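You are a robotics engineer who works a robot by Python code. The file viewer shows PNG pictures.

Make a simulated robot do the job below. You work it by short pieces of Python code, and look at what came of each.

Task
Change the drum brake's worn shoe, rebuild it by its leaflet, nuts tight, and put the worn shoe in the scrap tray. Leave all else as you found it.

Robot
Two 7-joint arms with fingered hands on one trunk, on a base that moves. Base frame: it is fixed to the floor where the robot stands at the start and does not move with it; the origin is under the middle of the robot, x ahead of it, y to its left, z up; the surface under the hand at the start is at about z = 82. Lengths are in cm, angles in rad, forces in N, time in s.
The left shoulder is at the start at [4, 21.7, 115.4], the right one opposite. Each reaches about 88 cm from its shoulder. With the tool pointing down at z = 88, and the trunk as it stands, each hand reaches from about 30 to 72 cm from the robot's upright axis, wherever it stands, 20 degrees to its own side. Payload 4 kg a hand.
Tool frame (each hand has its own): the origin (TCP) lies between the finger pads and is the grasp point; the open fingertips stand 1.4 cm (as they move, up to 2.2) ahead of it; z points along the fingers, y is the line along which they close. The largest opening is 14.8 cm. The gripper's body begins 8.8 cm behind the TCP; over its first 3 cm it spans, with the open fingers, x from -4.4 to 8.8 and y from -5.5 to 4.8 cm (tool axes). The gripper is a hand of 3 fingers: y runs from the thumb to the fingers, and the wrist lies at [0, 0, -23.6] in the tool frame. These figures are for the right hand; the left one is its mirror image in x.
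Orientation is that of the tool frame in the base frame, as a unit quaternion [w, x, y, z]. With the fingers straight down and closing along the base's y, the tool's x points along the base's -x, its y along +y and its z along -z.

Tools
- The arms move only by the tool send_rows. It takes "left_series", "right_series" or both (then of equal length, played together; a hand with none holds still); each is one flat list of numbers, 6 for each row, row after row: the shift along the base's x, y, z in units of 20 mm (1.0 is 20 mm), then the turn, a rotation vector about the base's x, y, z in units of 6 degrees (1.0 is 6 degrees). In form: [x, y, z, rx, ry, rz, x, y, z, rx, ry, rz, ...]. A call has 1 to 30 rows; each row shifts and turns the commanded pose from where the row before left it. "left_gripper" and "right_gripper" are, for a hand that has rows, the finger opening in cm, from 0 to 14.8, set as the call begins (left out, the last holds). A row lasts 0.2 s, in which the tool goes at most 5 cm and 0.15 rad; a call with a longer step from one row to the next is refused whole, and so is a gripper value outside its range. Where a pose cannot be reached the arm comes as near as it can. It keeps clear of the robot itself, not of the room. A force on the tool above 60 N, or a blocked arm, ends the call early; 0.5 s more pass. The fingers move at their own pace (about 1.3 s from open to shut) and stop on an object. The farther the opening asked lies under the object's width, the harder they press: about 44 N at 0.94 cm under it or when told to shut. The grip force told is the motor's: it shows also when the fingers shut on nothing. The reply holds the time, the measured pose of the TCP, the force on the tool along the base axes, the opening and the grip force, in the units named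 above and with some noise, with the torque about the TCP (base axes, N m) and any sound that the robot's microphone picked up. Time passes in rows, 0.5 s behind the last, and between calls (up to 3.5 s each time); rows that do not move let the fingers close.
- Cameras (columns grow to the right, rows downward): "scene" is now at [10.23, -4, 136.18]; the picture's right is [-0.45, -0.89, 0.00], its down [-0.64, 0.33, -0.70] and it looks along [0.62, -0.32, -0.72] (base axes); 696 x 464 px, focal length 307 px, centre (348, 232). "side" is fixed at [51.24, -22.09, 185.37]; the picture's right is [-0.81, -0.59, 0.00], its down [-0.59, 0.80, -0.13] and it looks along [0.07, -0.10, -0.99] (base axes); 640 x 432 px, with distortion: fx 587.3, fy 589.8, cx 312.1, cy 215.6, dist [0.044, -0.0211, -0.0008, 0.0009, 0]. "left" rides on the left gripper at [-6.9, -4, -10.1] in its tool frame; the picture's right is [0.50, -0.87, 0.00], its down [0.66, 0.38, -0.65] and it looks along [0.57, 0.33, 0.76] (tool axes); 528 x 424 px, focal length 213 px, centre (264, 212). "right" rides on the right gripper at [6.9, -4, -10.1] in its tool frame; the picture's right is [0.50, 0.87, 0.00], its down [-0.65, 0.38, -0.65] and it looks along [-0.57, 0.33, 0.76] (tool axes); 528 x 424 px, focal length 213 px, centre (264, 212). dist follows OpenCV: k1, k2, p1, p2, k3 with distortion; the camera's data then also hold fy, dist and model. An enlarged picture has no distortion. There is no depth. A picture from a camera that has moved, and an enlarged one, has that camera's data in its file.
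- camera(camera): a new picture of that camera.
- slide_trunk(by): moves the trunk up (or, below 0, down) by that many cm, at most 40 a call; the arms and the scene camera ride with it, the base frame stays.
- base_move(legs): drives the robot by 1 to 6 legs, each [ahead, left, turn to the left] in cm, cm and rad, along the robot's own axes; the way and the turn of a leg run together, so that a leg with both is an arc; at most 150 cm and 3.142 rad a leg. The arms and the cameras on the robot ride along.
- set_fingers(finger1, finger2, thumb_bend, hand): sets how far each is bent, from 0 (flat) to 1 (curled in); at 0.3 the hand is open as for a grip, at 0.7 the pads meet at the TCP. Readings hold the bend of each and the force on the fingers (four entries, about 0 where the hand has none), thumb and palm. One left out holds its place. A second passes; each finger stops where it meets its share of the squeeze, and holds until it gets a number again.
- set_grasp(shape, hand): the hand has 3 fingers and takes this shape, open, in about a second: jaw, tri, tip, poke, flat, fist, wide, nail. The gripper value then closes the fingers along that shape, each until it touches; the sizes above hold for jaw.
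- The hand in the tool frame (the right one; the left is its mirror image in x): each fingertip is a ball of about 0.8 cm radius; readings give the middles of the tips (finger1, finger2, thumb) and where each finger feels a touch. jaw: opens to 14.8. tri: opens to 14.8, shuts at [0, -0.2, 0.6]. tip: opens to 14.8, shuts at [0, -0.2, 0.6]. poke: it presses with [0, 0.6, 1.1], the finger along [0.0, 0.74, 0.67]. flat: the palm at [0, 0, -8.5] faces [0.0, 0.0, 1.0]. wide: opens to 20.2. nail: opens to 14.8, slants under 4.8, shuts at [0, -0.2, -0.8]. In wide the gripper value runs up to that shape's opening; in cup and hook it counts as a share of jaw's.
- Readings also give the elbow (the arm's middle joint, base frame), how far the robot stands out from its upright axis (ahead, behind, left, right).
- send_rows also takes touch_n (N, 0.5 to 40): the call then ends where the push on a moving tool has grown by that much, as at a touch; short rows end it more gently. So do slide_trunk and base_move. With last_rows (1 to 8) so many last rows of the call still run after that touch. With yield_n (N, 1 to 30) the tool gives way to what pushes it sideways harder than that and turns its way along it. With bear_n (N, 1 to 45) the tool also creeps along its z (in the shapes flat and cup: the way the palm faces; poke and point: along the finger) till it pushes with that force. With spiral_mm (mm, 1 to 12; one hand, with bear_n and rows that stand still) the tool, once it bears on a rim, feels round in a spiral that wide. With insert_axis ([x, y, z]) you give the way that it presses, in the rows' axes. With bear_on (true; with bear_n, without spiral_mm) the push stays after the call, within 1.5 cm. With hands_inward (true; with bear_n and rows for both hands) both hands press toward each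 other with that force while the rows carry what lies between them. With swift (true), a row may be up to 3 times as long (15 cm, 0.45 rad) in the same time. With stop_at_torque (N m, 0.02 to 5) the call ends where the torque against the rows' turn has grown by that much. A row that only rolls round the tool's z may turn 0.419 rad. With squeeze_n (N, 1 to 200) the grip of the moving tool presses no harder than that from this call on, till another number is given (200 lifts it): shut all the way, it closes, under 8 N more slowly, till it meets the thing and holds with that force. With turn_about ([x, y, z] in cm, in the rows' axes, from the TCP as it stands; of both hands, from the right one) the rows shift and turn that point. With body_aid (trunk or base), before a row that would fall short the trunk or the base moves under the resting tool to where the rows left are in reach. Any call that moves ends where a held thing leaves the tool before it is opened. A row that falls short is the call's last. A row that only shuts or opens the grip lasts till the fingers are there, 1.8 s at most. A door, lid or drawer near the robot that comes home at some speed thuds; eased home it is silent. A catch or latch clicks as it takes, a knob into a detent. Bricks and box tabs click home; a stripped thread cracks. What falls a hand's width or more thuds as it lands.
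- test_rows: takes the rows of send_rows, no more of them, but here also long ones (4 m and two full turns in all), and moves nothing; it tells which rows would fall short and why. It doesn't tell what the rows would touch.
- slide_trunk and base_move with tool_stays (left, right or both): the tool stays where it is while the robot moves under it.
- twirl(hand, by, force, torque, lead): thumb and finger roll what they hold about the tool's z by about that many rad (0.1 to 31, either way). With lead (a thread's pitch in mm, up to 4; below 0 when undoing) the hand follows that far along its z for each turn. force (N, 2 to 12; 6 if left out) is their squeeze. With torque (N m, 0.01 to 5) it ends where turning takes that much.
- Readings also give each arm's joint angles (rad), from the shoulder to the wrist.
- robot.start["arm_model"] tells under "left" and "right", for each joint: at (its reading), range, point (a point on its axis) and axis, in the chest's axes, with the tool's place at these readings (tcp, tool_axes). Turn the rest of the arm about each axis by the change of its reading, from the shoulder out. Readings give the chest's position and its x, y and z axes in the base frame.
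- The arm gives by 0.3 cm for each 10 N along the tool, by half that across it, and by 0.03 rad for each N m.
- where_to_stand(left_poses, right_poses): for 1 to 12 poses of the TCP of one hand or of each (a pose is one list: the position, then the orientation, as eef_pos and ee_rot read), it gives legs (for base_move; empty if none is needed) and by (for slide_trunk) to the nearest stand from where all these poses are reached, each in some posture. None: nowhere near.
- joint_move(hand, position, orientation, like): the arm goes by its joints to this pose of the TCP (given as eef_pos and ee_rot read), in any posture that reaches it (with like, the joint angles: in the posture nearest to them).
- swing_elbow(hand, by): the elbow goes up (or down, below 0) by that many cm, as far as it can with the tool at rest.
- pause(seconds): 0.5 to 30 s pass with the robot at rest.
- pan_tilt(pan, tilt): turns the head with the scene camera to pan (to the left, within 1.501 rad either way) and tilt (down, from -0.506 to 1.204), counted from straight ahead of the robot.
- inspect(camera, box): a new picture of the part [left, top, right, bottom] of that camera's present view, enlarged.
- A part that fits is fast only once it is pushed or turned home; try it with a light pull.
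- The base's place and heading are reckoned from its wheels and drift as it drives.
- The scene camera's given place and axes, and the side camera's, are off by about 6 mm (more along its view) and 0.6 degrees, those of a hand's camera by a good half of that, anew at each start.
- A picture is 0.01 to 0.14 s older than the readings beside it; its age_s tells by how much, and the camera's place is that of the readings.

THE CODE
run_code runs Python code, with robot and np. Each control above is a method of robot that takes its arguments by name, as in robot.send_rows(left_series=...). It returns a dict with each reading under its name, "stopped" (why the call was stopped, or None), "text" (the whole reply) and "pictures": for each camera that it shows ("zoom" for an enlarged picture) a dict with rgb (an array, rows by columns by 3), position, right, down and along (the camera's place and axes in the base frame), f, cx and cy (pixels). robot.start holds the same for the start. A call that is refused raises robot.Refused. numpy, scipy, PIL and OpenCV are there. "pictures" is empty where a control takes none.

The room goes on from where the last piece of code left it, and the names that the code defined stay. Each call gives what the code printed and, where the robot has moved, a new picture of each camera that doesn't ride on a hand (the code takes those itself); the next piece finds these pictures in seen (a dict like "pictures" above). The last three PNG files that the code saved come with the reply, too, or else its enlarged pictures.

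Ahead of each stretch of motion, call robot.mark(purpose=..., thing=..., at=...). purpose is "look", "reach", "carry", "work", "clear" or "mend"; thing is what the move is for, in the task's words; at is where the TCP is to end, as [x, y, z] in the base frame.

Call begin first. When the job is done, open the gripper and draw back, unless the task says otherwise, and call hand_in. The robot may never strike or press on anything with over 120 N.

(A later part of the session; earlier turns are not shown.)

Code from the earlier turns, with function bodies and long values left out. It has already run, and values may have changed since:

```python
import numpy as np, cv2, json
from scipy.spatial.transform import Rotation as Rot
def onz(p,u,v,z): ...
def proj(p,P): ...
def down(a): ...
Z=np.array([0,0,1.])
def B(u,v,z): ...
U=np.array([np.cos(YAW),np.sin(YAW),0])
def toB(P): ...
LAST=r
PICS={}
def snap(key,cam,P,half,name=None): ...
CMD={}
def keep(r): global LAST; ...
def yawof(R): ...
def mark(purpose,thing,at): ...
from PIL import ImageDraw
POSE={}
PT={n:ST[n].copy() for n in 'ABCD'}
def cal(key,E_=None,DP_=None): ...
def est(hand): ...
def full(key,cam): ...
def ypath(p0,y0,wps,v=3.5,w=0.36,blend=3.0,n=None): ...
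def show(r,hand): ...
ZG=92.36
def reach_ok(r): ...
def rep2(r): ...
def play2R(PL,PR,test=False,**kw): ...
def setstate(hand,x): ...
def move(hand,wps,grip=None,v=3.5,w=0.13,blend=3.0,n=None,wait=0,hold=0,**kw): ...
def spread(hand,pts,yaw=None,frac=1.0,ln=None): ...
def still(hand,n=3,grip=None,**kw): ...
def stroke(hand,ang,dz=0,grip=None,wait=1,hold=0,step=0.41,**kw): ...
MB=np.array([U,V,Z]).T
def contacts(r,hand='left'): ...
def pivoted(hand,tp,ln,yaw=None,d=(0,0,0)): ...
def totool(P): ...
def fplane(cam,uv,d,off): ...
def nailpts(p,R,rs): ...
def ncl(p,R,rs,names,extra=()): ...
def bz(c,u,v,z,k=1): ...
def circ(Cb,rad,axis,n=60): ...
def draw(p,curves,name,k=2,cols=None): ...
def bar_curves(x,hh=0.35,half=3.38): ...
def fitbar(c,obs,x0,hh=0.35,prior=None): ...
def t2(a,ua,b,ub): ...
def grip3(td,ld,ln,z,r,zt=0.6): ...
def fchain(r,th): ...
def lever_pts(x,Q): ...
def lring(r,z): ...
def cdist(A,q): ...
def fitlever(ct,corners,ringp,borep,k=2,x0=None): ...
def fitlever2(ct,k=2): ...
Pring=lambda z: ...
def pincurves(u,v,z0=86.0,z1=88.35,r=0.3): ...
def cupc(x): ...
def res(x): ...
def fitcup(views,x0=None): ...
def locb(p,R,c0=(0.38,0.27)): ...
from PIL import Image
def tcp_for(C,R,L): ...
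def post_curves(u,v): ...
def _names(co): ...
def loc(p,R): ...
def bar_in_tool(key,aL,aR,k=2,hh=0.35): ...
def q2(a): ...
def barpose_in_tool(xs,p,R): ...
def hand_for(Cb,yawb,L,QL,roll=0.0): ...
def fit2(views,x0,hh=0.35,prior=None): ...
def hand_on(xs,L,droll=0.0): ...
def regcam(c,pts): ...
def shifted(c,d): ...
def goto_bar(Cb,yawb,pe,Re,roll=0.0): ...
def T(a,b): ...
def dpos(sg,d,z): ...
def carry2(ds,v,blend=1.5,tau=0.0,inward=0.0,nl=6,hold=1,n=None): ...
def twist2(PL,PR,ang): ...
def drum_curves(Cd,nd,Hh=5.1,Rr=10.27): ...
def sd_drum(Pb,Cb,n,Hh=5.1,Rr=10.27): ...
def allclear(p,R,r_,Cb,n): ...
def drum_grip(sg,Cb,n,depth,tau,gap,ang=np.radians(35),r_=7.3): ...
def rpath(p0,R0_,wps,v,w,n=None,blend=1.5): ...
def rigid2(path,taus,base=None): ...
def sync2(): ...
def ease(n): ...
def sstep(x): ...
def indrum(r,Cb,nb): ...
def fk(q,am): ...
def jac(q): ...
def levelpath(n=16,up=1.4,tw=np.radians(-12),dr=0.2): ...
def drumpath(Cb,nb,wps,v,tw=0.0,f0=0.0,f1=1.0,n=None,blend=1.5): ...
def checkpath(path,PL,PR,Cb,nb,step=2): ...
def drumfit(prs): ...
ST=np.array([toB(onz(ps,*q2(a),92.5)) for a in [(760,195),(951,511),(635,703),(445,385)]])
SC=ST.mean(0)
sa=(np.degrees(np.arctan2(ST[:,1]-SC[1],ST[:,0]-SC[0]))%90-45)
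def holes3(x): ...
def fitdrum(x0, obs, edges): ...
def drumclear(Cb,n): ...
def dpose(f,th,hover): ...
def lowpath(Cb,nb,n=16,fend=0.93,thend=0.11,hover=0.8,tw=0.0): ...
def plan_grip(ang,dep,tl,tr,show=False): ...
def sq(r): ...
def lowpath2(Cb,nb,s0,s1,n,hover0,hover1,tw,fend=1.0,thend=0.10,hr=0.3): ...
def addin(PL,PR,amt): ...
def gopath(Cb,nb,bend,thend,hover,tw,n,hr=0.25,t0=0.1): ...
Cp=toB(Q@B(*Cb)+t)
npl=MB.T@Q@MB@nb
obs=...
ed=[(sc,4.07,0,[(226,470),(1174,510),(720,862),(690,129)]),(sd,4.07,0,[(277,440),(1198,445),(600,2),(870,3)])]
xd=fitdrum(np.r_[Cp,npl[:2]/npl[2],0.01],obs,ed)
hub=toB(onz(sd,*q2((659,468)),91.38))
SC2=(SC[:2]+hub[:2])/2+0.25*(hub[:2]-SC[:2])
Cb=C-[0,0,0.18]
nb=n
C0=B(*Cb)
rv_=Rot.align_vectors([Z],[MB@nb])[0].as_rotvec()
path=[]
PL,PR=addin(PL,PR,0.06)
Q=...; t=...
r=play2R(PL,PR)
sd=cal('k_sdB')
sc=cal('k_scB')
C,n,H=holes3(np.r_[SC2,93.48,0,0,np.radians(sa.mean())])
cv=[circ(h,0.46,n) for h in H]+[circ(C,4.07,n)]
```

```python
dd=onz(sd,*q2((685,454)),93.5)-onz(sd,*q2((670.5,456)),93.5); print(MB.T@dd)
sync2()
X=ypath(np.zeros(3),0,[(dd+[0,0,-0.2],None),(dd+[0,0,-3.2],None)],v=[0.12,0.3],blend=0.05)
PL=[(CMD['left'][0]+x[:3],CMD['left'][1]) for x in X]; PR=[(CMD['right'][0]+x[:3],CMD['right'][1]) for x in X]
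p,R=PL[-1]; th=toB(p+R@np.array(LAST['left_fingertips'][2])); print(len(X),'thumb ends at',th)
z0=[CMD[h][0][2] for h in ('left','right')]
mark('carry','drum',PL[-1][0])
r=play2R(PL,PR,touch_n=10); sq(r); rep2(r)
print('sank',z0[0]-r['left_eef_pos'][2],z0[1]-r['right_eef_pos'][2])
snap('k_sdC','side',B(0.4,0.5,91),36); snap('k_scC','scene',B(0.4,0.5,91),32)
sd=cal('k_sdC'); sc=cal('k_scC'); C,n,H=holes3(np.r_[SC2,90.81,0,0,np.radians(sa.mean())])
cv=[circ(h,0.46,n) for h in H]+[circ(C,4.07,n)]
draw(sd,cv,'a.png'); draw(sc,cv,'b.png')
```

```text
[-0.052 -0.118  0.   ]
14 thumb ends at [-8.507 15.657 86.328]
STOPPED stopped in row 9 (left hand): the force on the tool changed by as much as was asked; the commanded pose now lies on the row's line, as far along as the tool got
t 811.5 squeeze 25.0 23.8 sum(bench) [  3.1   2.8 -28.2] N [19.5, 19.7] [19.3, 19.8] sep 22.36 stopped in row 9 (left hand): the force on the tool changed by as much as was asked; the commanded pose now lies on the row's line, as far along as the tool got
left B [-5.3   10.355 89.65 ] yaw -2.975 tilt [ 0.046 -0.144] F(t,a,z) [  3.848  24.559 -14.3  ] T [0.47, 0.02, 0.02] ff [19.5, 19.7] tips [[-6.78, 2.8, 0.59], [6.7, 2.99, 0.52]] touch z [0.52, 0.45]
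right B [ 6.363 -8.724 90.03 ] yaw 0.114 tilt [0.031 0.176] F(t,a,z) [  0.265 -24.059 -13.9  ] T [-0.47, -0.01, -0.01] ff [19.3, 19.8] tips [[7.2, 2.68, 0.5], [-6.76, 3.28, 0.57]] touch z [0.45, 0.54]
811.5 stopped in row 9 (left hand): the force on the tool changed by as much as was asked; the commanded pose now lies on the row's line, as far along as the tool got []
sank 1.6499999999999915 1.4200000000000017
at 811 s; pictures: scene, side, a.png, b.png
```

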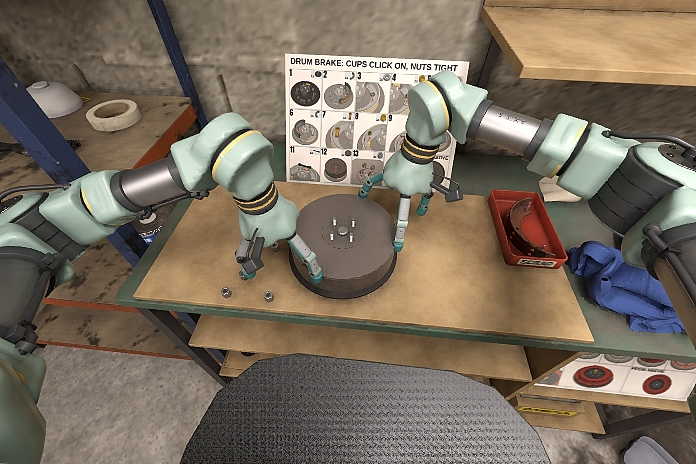

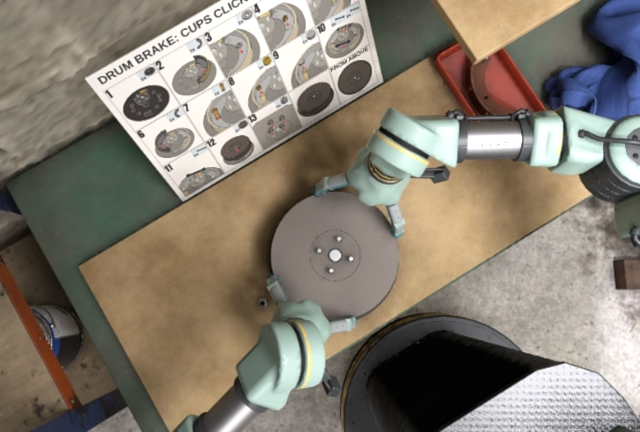

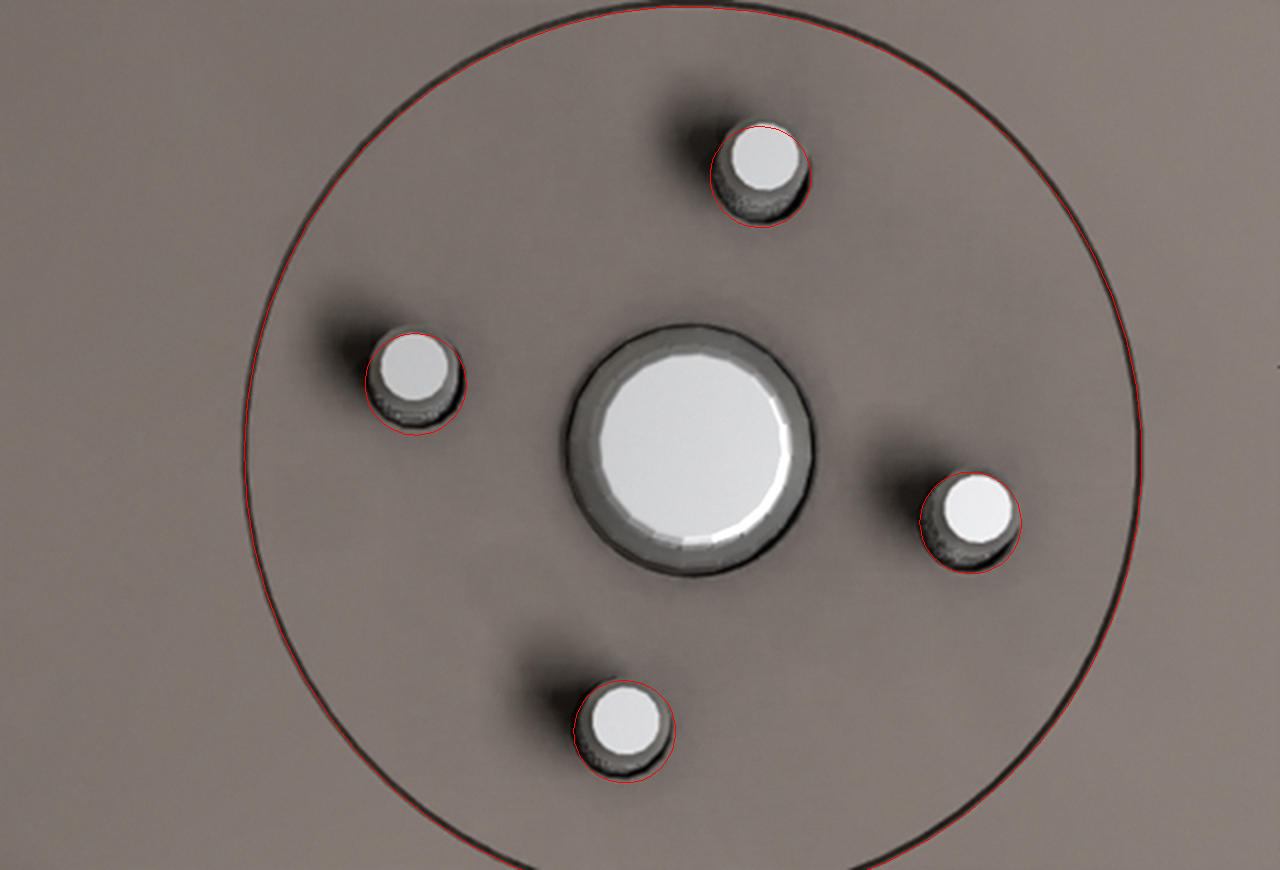

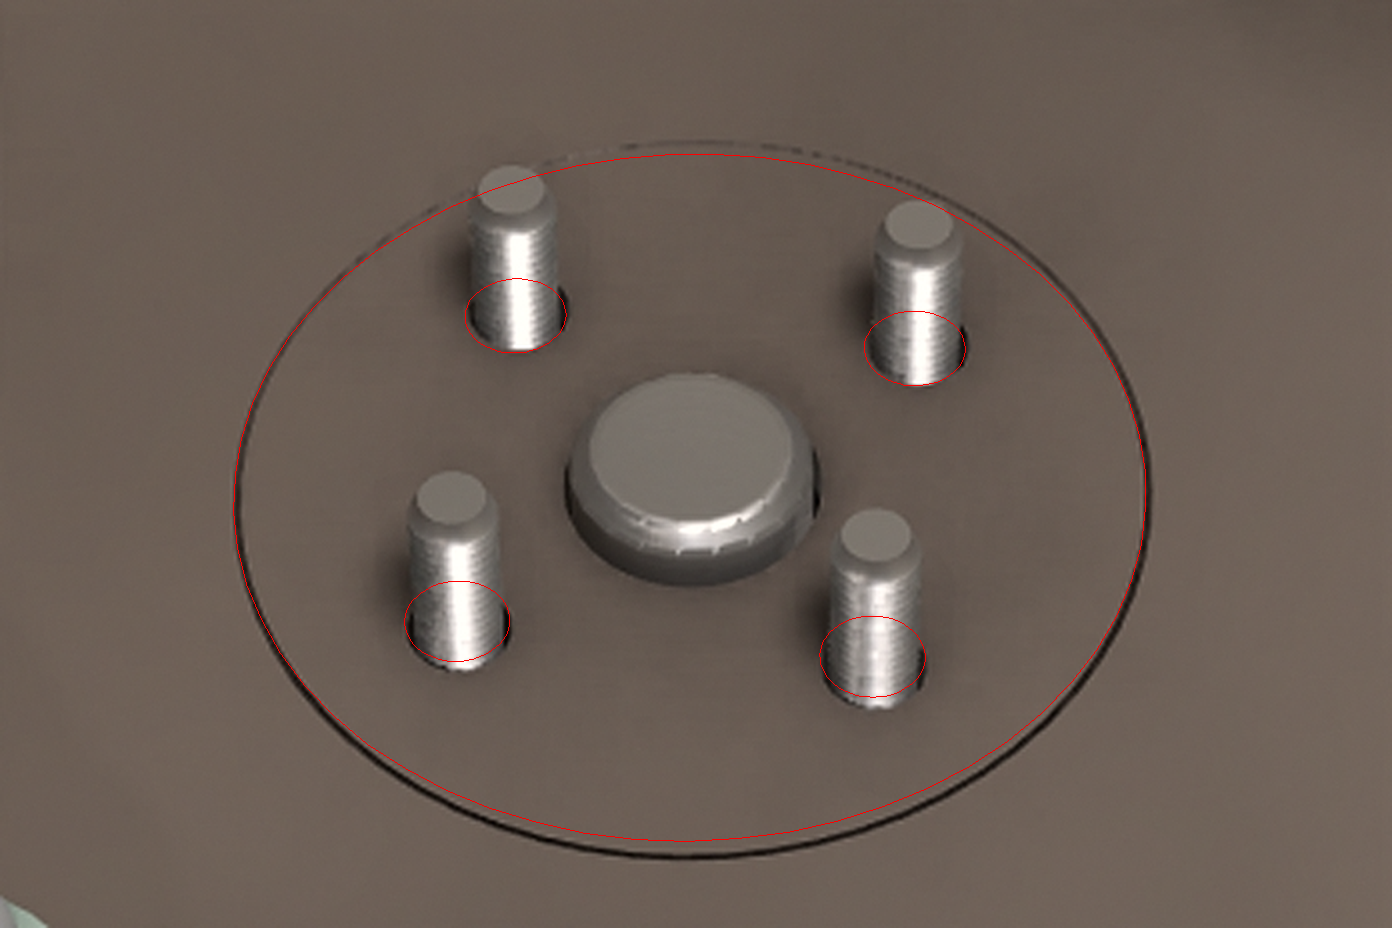

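```python
sync2()
fs=[0.2,0.45,0.7,0.9,1]
PL=[(CMD['left'][0]+[0,0,-0.75*f],CMD['left'][1]) for f in fs]; PR=[(CMD['right'][0]+[0,0,-0.75*f],CMD['right'][1]) for f in fs]
mark('carry','drum',PL[-1][0])
r=play2R(PL,PR); sq(r); rep2(r)
snap('k_sdD','side',B(0.4,0.5,91),36); snap('k_scD','scene',B(0.4,0.5,91),32)
sd=cal('k_sdD'); sc=cal('k_scD')
draw(sd,cv,'a.png'); draw(sc,cv,'b.png')
snap('k_scD2','scene',B(-3,0.5,88),80,'c.png')
```

```text
t 813.0 squeeze 28.8 26.1 sum(bench) [ 2.2  4.4 -8.7] N [21.1, 21.0] [20.3, 20.5] sep 22.43 
left B [-5.224 10.3   89.52 ] yaw -2.977 tilt [ 0.044 -0.148] F(t,a,z) [ 3.836 28.561 -3.1  ] T [0.09, 0.16, -0.07] ff [21.1, 21.0] tips [[-6.84, 2.9, 0.53], [6.69, 2.95, 0.44]] touch z [0.45, 0.36]
right B [ 6.372 -8.904 89.68 ] yaw 0.111 tilt [0.028 0.173] F(t,a,z) [  0.482 -26.262  -5.6  ] T [-0.22, 0.3, 0.04] ff [20.3, 20.5] tips [[7.08, 2.72, 0.53], [-6.79, 3.36, 0.48]] touch z [0.33, 0.5]
813.0 None []
at 813 s; pictures: scene, side, a.png, b.png, c.png
```

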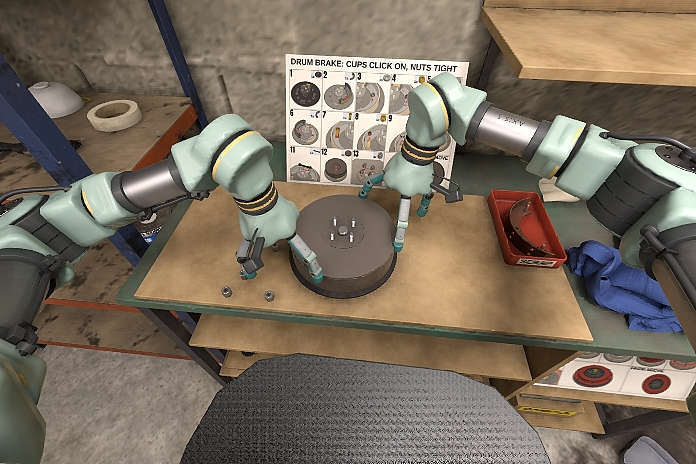

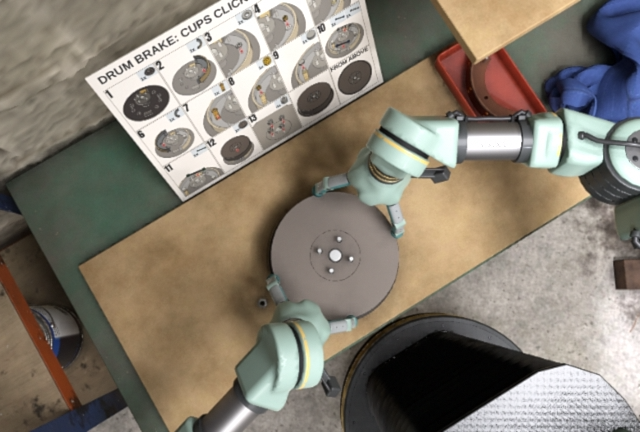

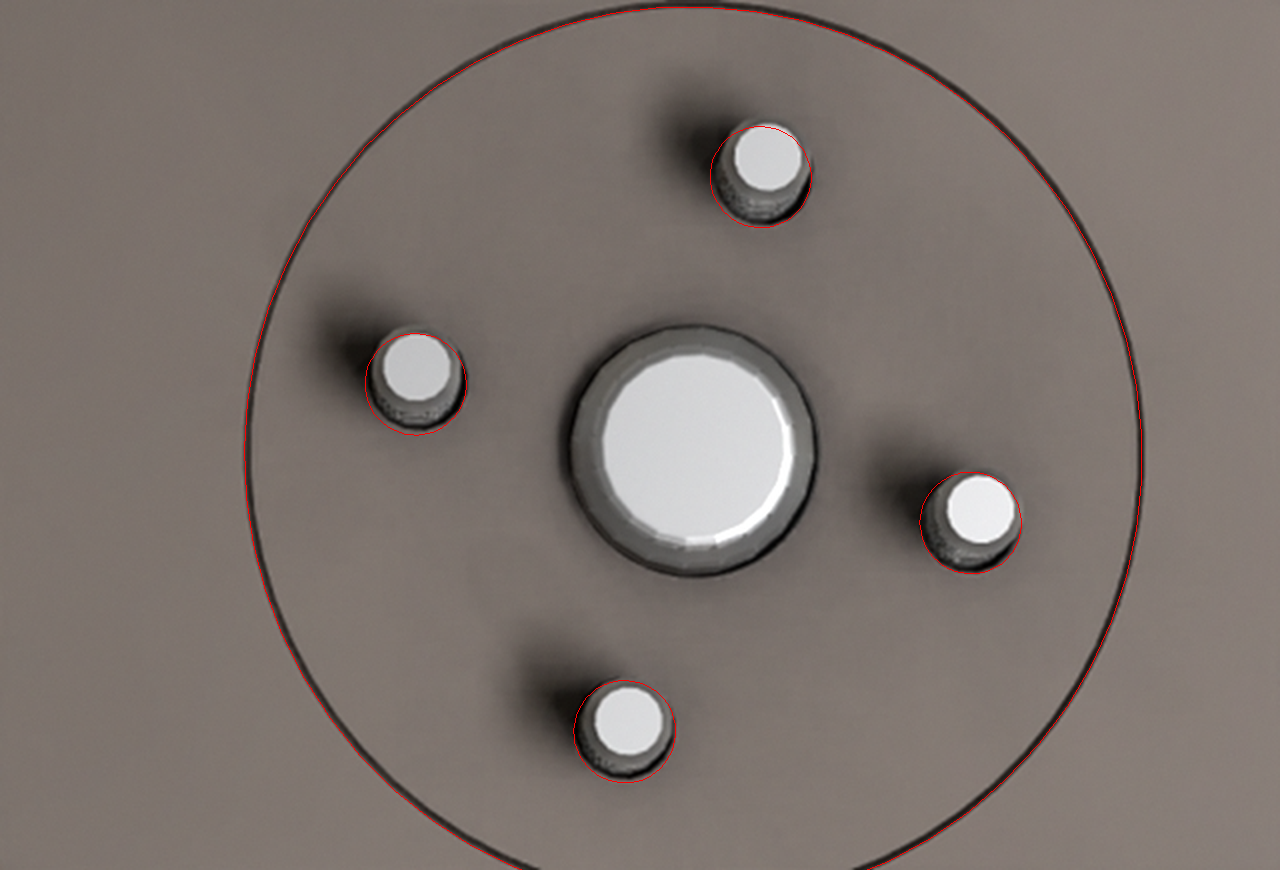

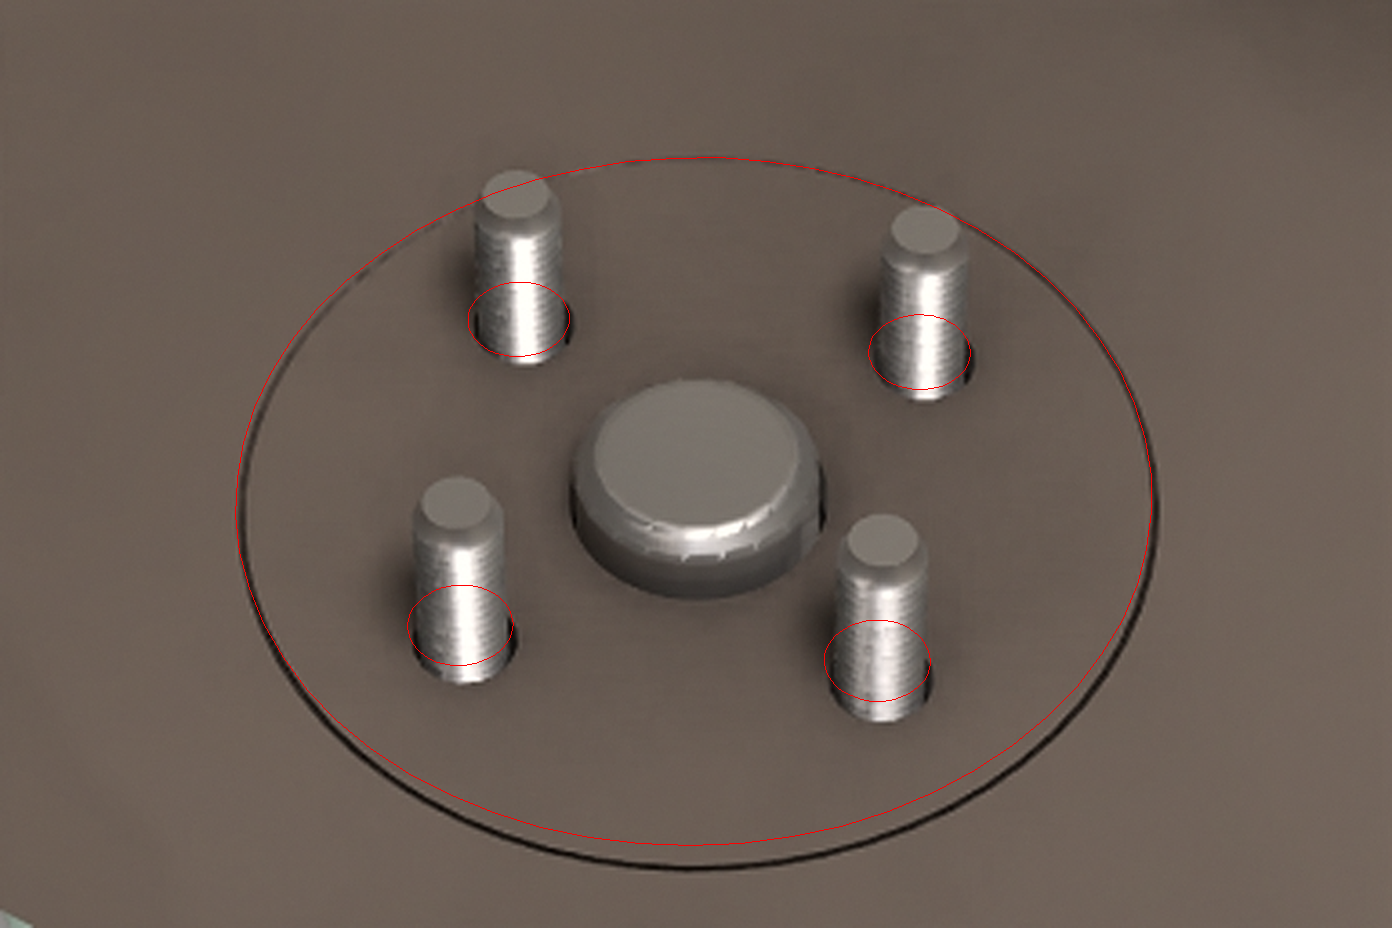

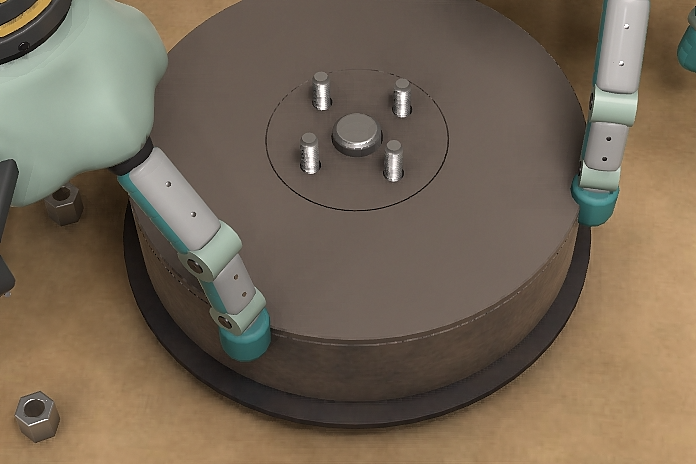

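```python
sync2()
axw=CMD['left'][0]-CMD['right'][0]; axw[2]=0; axw/=np.linalg.norm(axw)
pl,Rl=CMD['left']; pr,Rr=CMD['right']
yl=yawof(Rl)%(2*np.pi); yr=yawof(Rr); print(yl,yr)
WL=[(pl+2.3*axw+[0,0,0.1],Rl),(pl+3.0*axw+[0,0,3.0],Rl),(B(-7.0,15.5,96.0),down(3.3))]
WR=[(pr-2.3*axw+[0,0,0.1],Rr),(pr-3.2*axw+[0,0,3.0]-0.5*U,Rr),(B(-6,-24,99),down(0.11))]
n_=14
PL=rpath(pl,Rl,WL,v=[0.6,1.2,0.85],w=0.1,n=n_,blend=0.8); PR=rpath(pr,Rr,WR,v=[0.6,1.2,3.0],w=0.1,n=n_,blend=0.8)
Cs=np.array([SC2[0],SC2[1],90.63]); ns=np.array([0,0,1.])
print([min(allclear(*x,7.35,Cs,ns)['drum']) for x in PL]); print([min(allclear(*x,7.35,Cs,ns)['drum']) for x in PR]); print(min(allclear(*x,7.35,Cs,ns)['shelf'] for x in PR),min(allclear(*x,7.35,Cs,ns)['tray'] for x in PR))
assert reach_ok(play2R(PL,PR,test=True))
mark('clear','drum',PL[-1][0])
r=play2R(PL,PR); rep2(r)
setstate('left',np.r_[PL[-1][0],3.3,0,0]); setstate('right',np.r_[PR[-1][0],0.11,0,0])
mark('reach','nut',PL[-1][0])
r=keep(robot.set_grasp(shape='tip',hand='left')); show(r,'left')
snap('k_sdE','side',B(0.4,0.5,91),36); snap('k_scE','scene',B(0.4,0.5,91),32)
sd=cal('k_sdE'); sc=cal('k_scE')
draw(sd,cv,'a.png'); draw(sc,cv,'b.png')
snap('k_scE2','scene',B(-6,15,86),70,'c.png')
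```

```text
3.3057167529847487 0.1105033996395184
[-1.19, -0.75, -0.31, 0.15, 0.53, 0.78, 1.39, 2.09, 2.68, 3.29, 3.91, 4.53, 4.98, 5.17]
[-1.45, -0.97, -0.47, 0.03, 0.42, 0.99, 2.32, 2.98, 3.88, 5.07, 6.58, 8.43, 9.89, 10.55]
3.77 10.53
14 every row is in reach
left B [-6.613 14.637 96.37 ] yaw -2.987 tilt [ 0.015 -0.013] F(t,a,z) [-0.235  0.771  0.1  ] T [-0.04, 0.01, 0.01] ff [0.2, 0.0] tips [[-6.21, 3.68, 0.69], [6.33, 3.69, 0.52]] touch z []
right B [ -6.945 -23.261  99.43 ] yaw 0.122 tilt [0.001 0.02 ] F(t,a,z) [-0.301  0.479 -0.7  ] T [-0.02, 0.0, 0.01] ff [0.1, 0.1] tips [[6.4, 3.73, 0.67], [-6.36, 3.73, 0.59]] touch z []
817.3 None []
t=818.2 left pos[ 50.82 -12.84  96.33] B[-6.598 14.653 96.33 ] yaw -2.987 tilt[ 0.015 -0.013] F[0.1, 0.5, -0.6] mFNone T[0.03, 0.02, -0.03] w 14.71 gf 0.1  
   tips [[-7.0, 4.09, 0.56], [7.13, 4.11, 0.61], [-0.01, -8.17, 0.65]] ff [0.0, 0.0, 0.0, 0.0, 0.0, 0.0] touch None q [1.407, 0.792, -1.18, 2.096, -2.428, 2.347, 2.531]
at 818 s; pictures: scene, side, a.png, b.png, c.png
```

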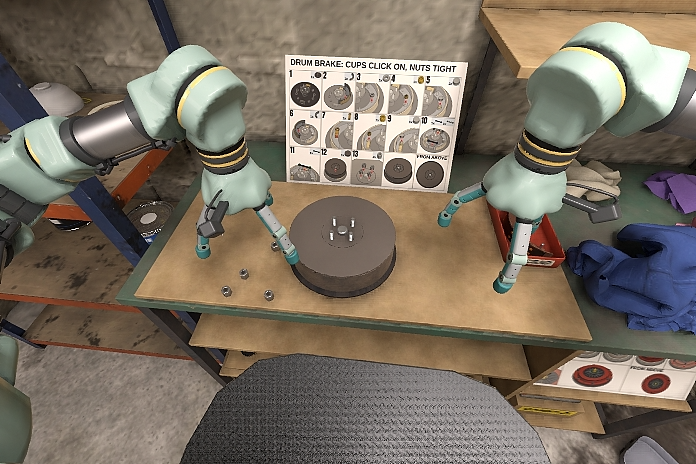

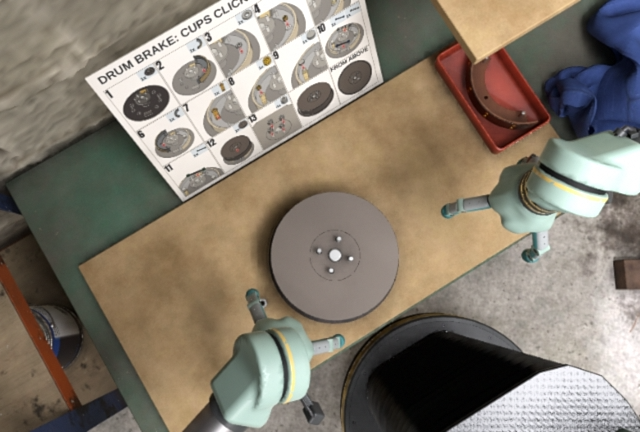

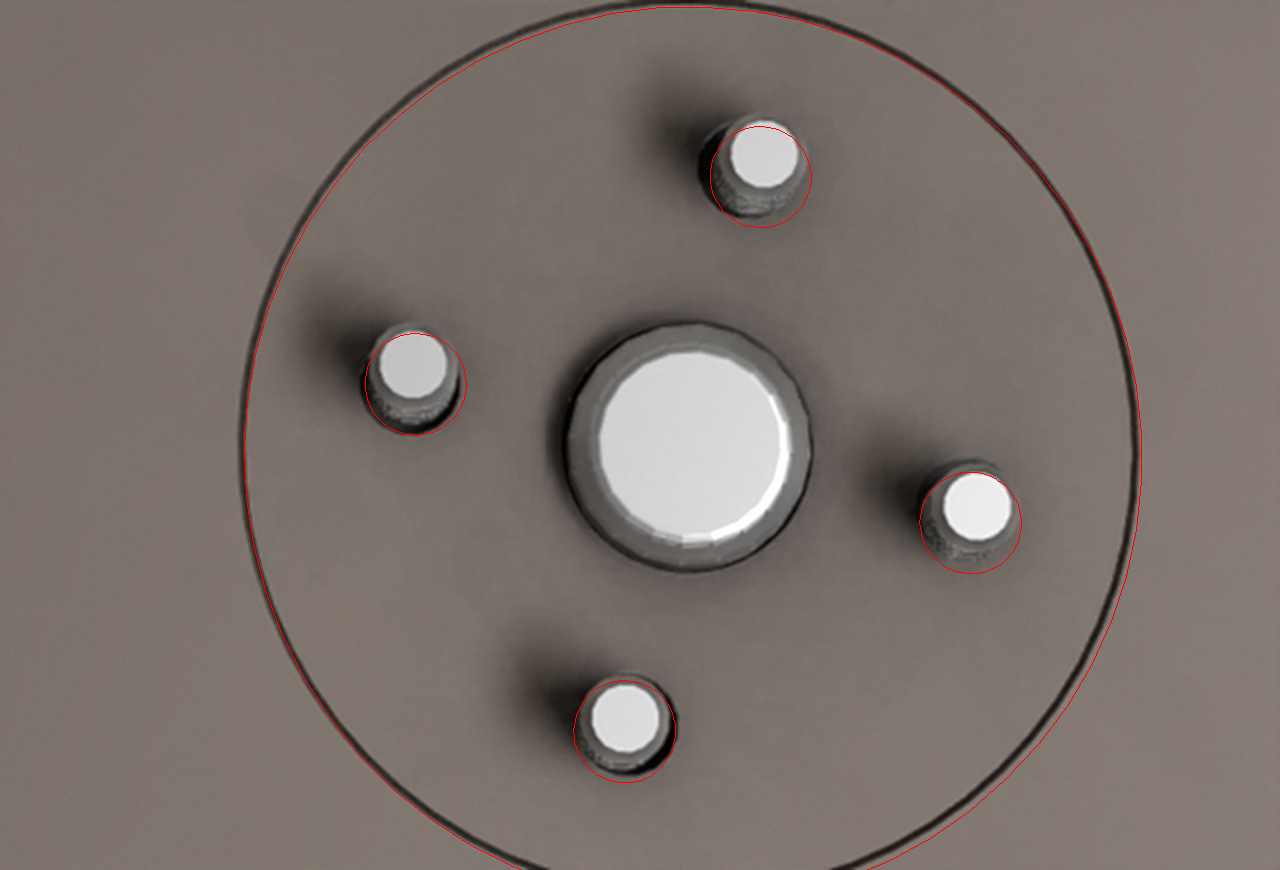

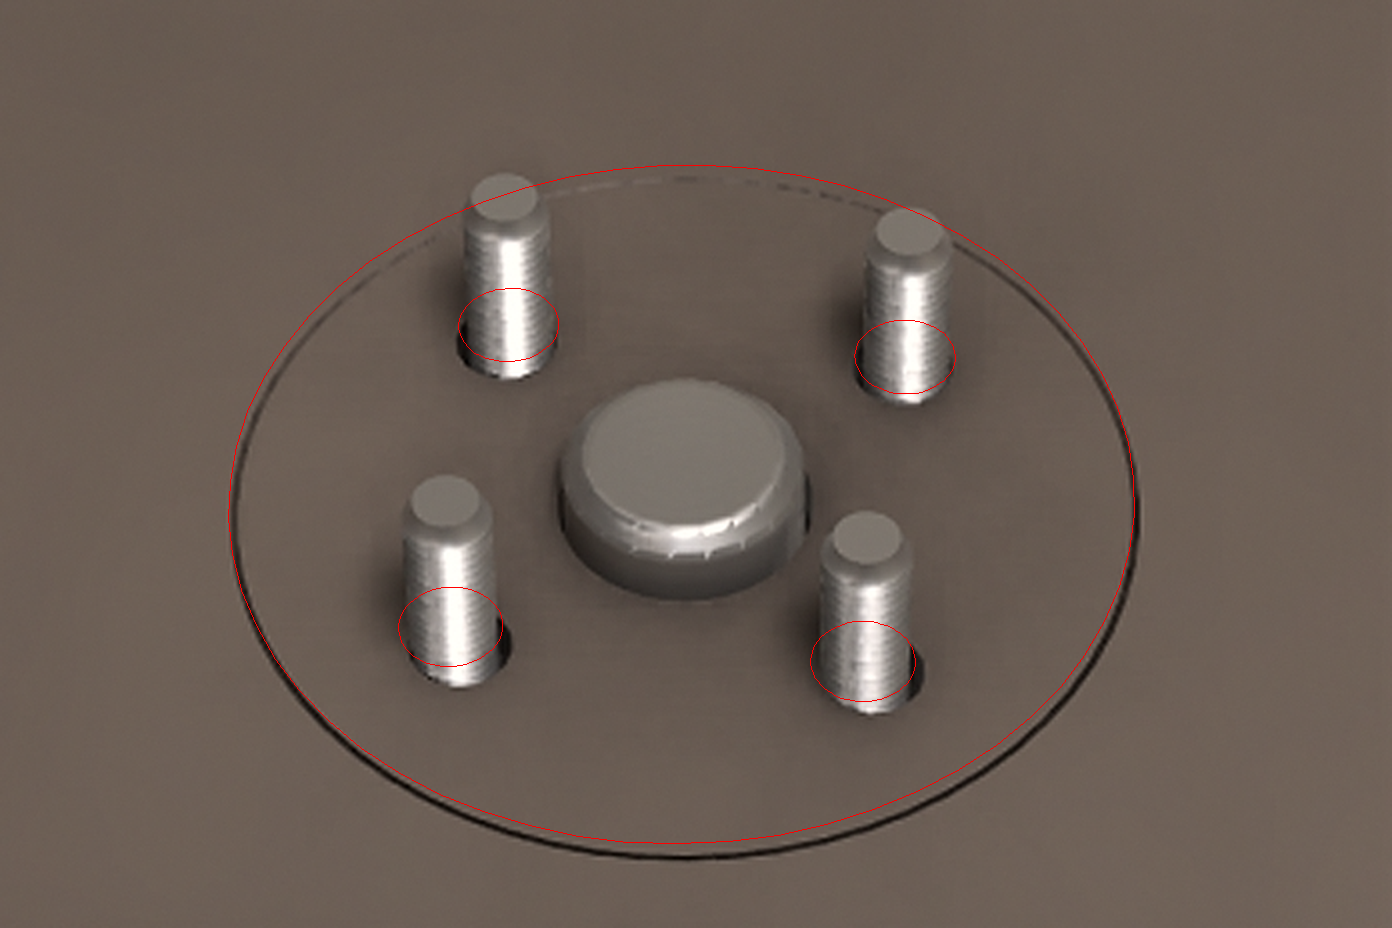

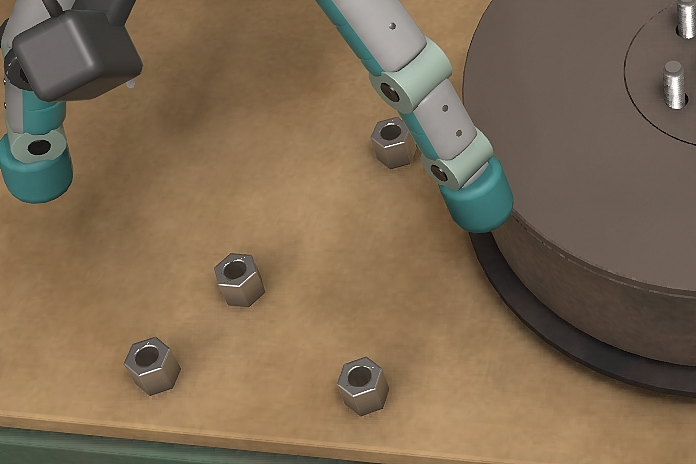

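```python
STP=[]
for a,b in zip([(504,197),(446,501),(867,537),(909,231)],[(413,364),(625,719),(978,506),(764,154)]):
    x,e=T(a,b); STP.append(x); print('stud',x,e)
STP=np.array(STP); print('hub',T((683,456),(693,446)))
ed=[(sc,4.07,0,[(233,510),(1137,510),(685,858),(690,179),(350,293),(1000,276),(365,752),(1000,757)]),(sd,4.07,0,[(241,440),(1136,445),(690,3),(520,862),(860,860)])]
xs=fitdrum(np.r_[SC2,90.7,0,0,0],[(sd,4,(689,448))],ed); print(xs)
print({k:(np.round(toB(v),2) if np.size(v)==3 else v) for k,v in PT.items() if len(str(k))==1}, ZG)
NB={'A':(-11.35,13.05),'B':(-11.25,21.35),'C':(-7.2,19.4),'D':(0.17,15.0)}
ims=[]
for k,(u,v) in NB.items():
    p=snap('k_n'+k,'scene',B(u,v,84.6),14); pc=cal('k_n'+k)
    im=Image.fromarray(p['rgb']); d=ImageDraw.Draw(im); uv=proj(pc,circ((u,v,84.95),0.45,(0,0,1))); d.line([tuple(x) for x in uv],fill=(255,0,0)); ims.append(np.array(im)[:464,:696])
h=min(i.shape[0] for i in ims)
Image.fromarray(np.vstack([np.hstack([i[:h] for i in ims[:2]]),np.hstack([i[:h] for i in ims[2:]])])).save('a.png'); print(h)
p=full('k_lF','left'); Image.fromarray(p['rgb']).resize((1056,848),Image.LANCZOS).save('b.png')
```

```text
stud [ 2.4   2.43 92.41] [0.0, 0.0]
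stud [-1.27  2.46 92.4 ] [0.01, 0.01]
stud [-1.31 -1.21 92.38] [0.0, 0.0]
stud [ 2.36 -1.24 92.39] [0.0, 0.0]
hub (array([ 0.51,  0.61, 91.21]), [0.0, 0.0])
rms 0.95
[ 0.542  0.604 90.531  0.003 -0.019  0.   ]
{'A': array([ 2.23, -1.67, 92.41]), 'B': array([ 2.23,  2.  , 92.4 ]), 'C': array([-1.46, -1.68, 92.4 ]), 'D': array([-1.44,  1.99, 92.41])} 92.36
464
at 818 s; pictures: a.png, b.png
```

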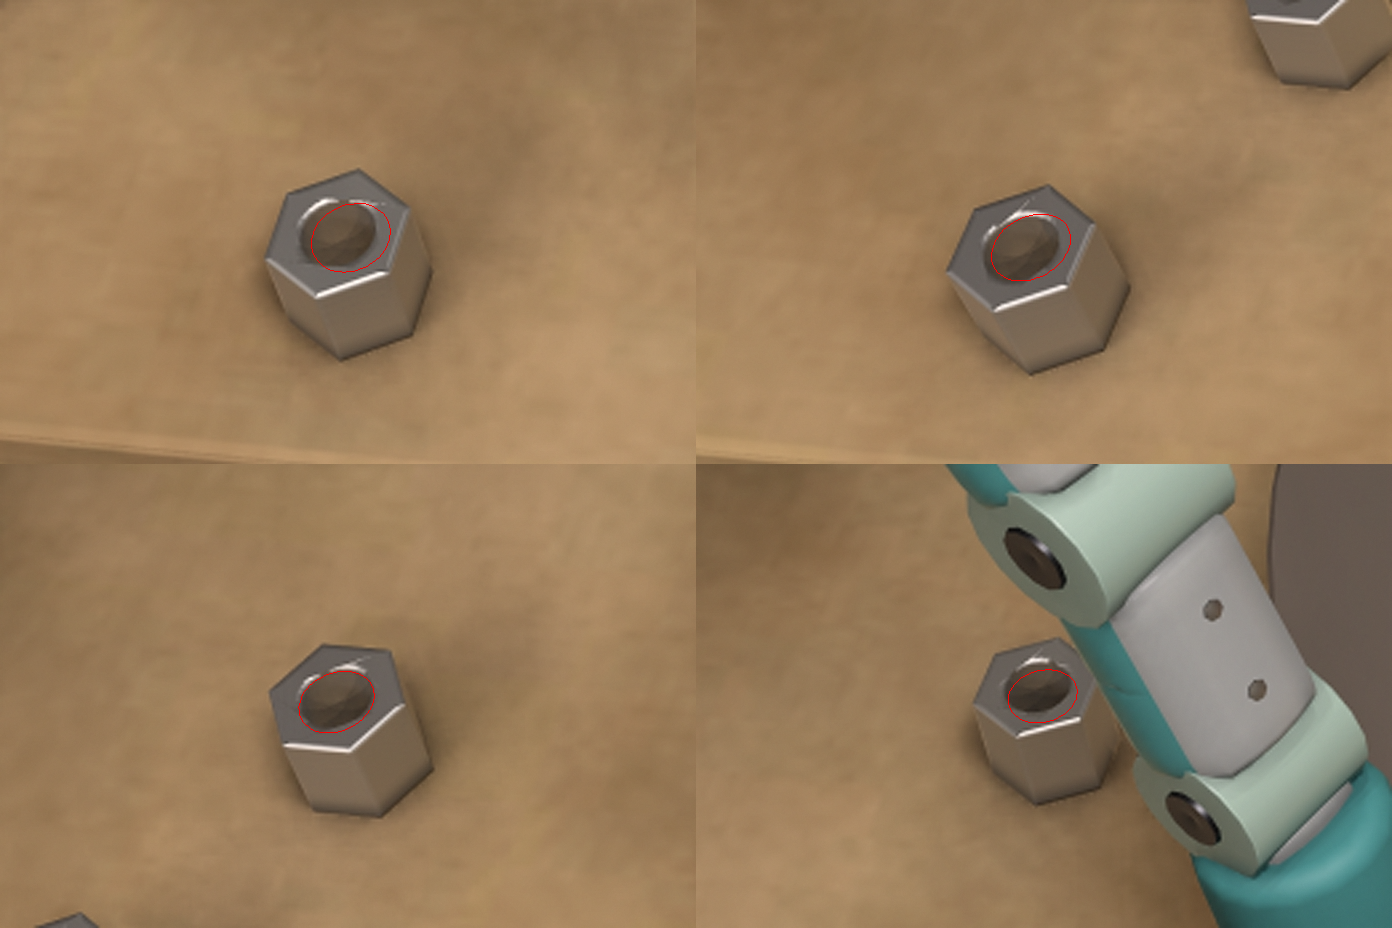

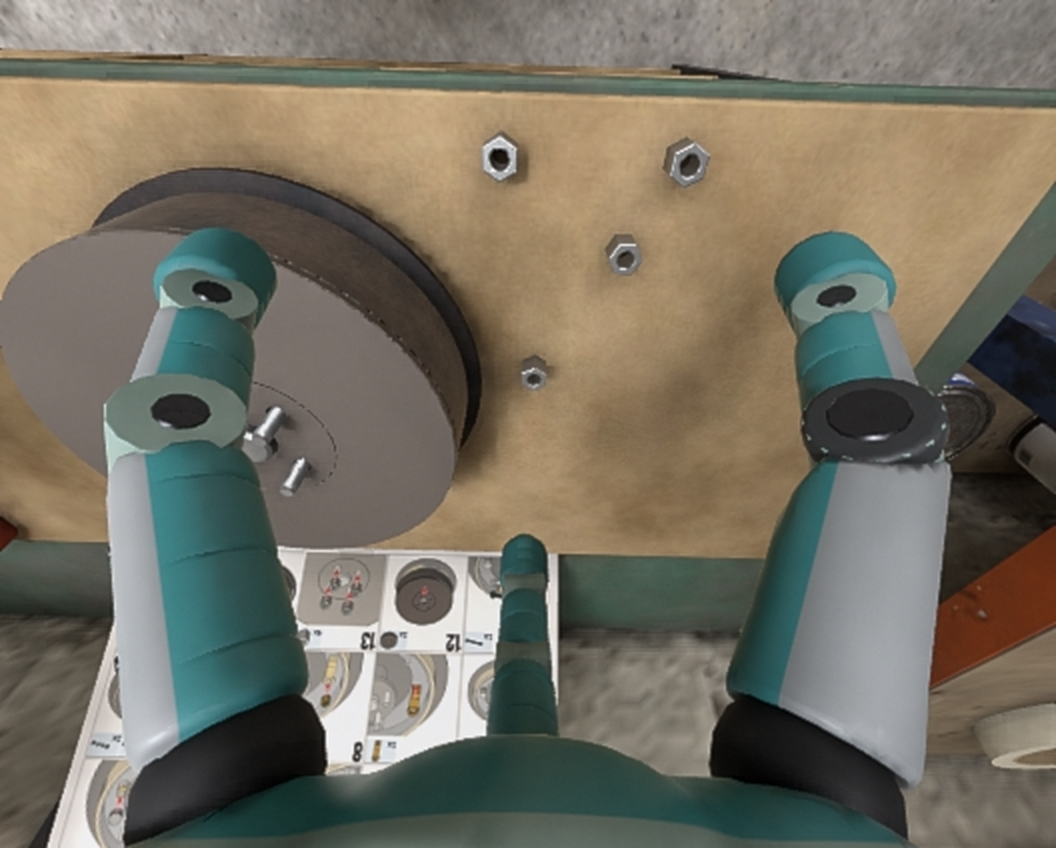

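```python
VX={'A':([(359,169),(410,208),(389,269),(317,295),(266,259),(288,193)],(0,0)),'B':([(1049,184),(1095,223),(1066,286),(995,310),(947,272),(975,209)],(696,0)),
    'C':([(323,644),(390,651),(403,706),(352,750),(285,745),(269,690)],(0,464)),'D':([(1058,637),(1079,718),(1017,735),(973,702),(995,653)],(696,464))}
HP={'A':(500,157),'B':(688,163),'C':(624,259),'D':(533,379)}
lc=PICS['k_lF']; POSE['k_lF']=('left',)+est('left'); lc=cal('k_lF')
NUT={}
for k,(vx,off) in VX.items():
    pc=cal('k_n'+k); px=np.array(vx,float)-off
    cpx=px.mean(0) if len(px)==6 else (px[0]+px[2])/2*0.5+(px[1]+px[4])/2*0.5
    x3,e=t2(pc,tuple(cpx),lc,q2(HP[k]))
    Pw=np.array([onz(pc,*q,84.9) for q in px]); c=onz(pc,*cpx,84.9); a=np.arctan2(Pw[:,1]-c[1],Pw[:,0]-c[0]); am_=np.angle(np.exp(6j*a).mean())/6
    flat=am_+np.pi/6   # world direction of a flat's normal
    yaw=(flat+np.pi/2)%(np.pi/3)   # thumb direction (world) = yaw-pi/2
    NUT[k]=(toB(c),yaw); print(k,toB(c),'tri',x3,e,'R',np.linalg.norm(Pw-c,axis=1).mean().round(2),'yaw mod60',round(yaw,3))
snap('k_scF','scene',B(0.5,0.6,89),80); snap('k_sdF','side',B(0.5,0.6,89),105)
cvs=drum_curves(np.array([0.54,0.61,90.63]),np.array([0,0,1.]))
draw(cal('k_scF'),cvs,'a.png'); draw(cal('k_sdF'),cvs,'b.png')
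```

```text
A [-11.268  13.235  84.9  ] tri [-11.31  13.22  84.95] [0.01, 0.01] R 0.84 yaw mod60 0.643
B [-11.235  21.492  84.9  ] tri [-11.35  21.33  85.14] [0.04, 0.04] R 0.85 yaw mod60 0.638
C [-7.107 19.439 84.9  ] tri [-7.21 19.3  85.13] [0.05, 0.05] R 0.85 yaw mod60 0.128
D [ 0.375 15.137 84.9  ] tri [ 0.11 15.   85.26] [0.01, 0.01] R 0.85 yaw mod60 0.582
at 818 s; pictures: a.png, b.png
```

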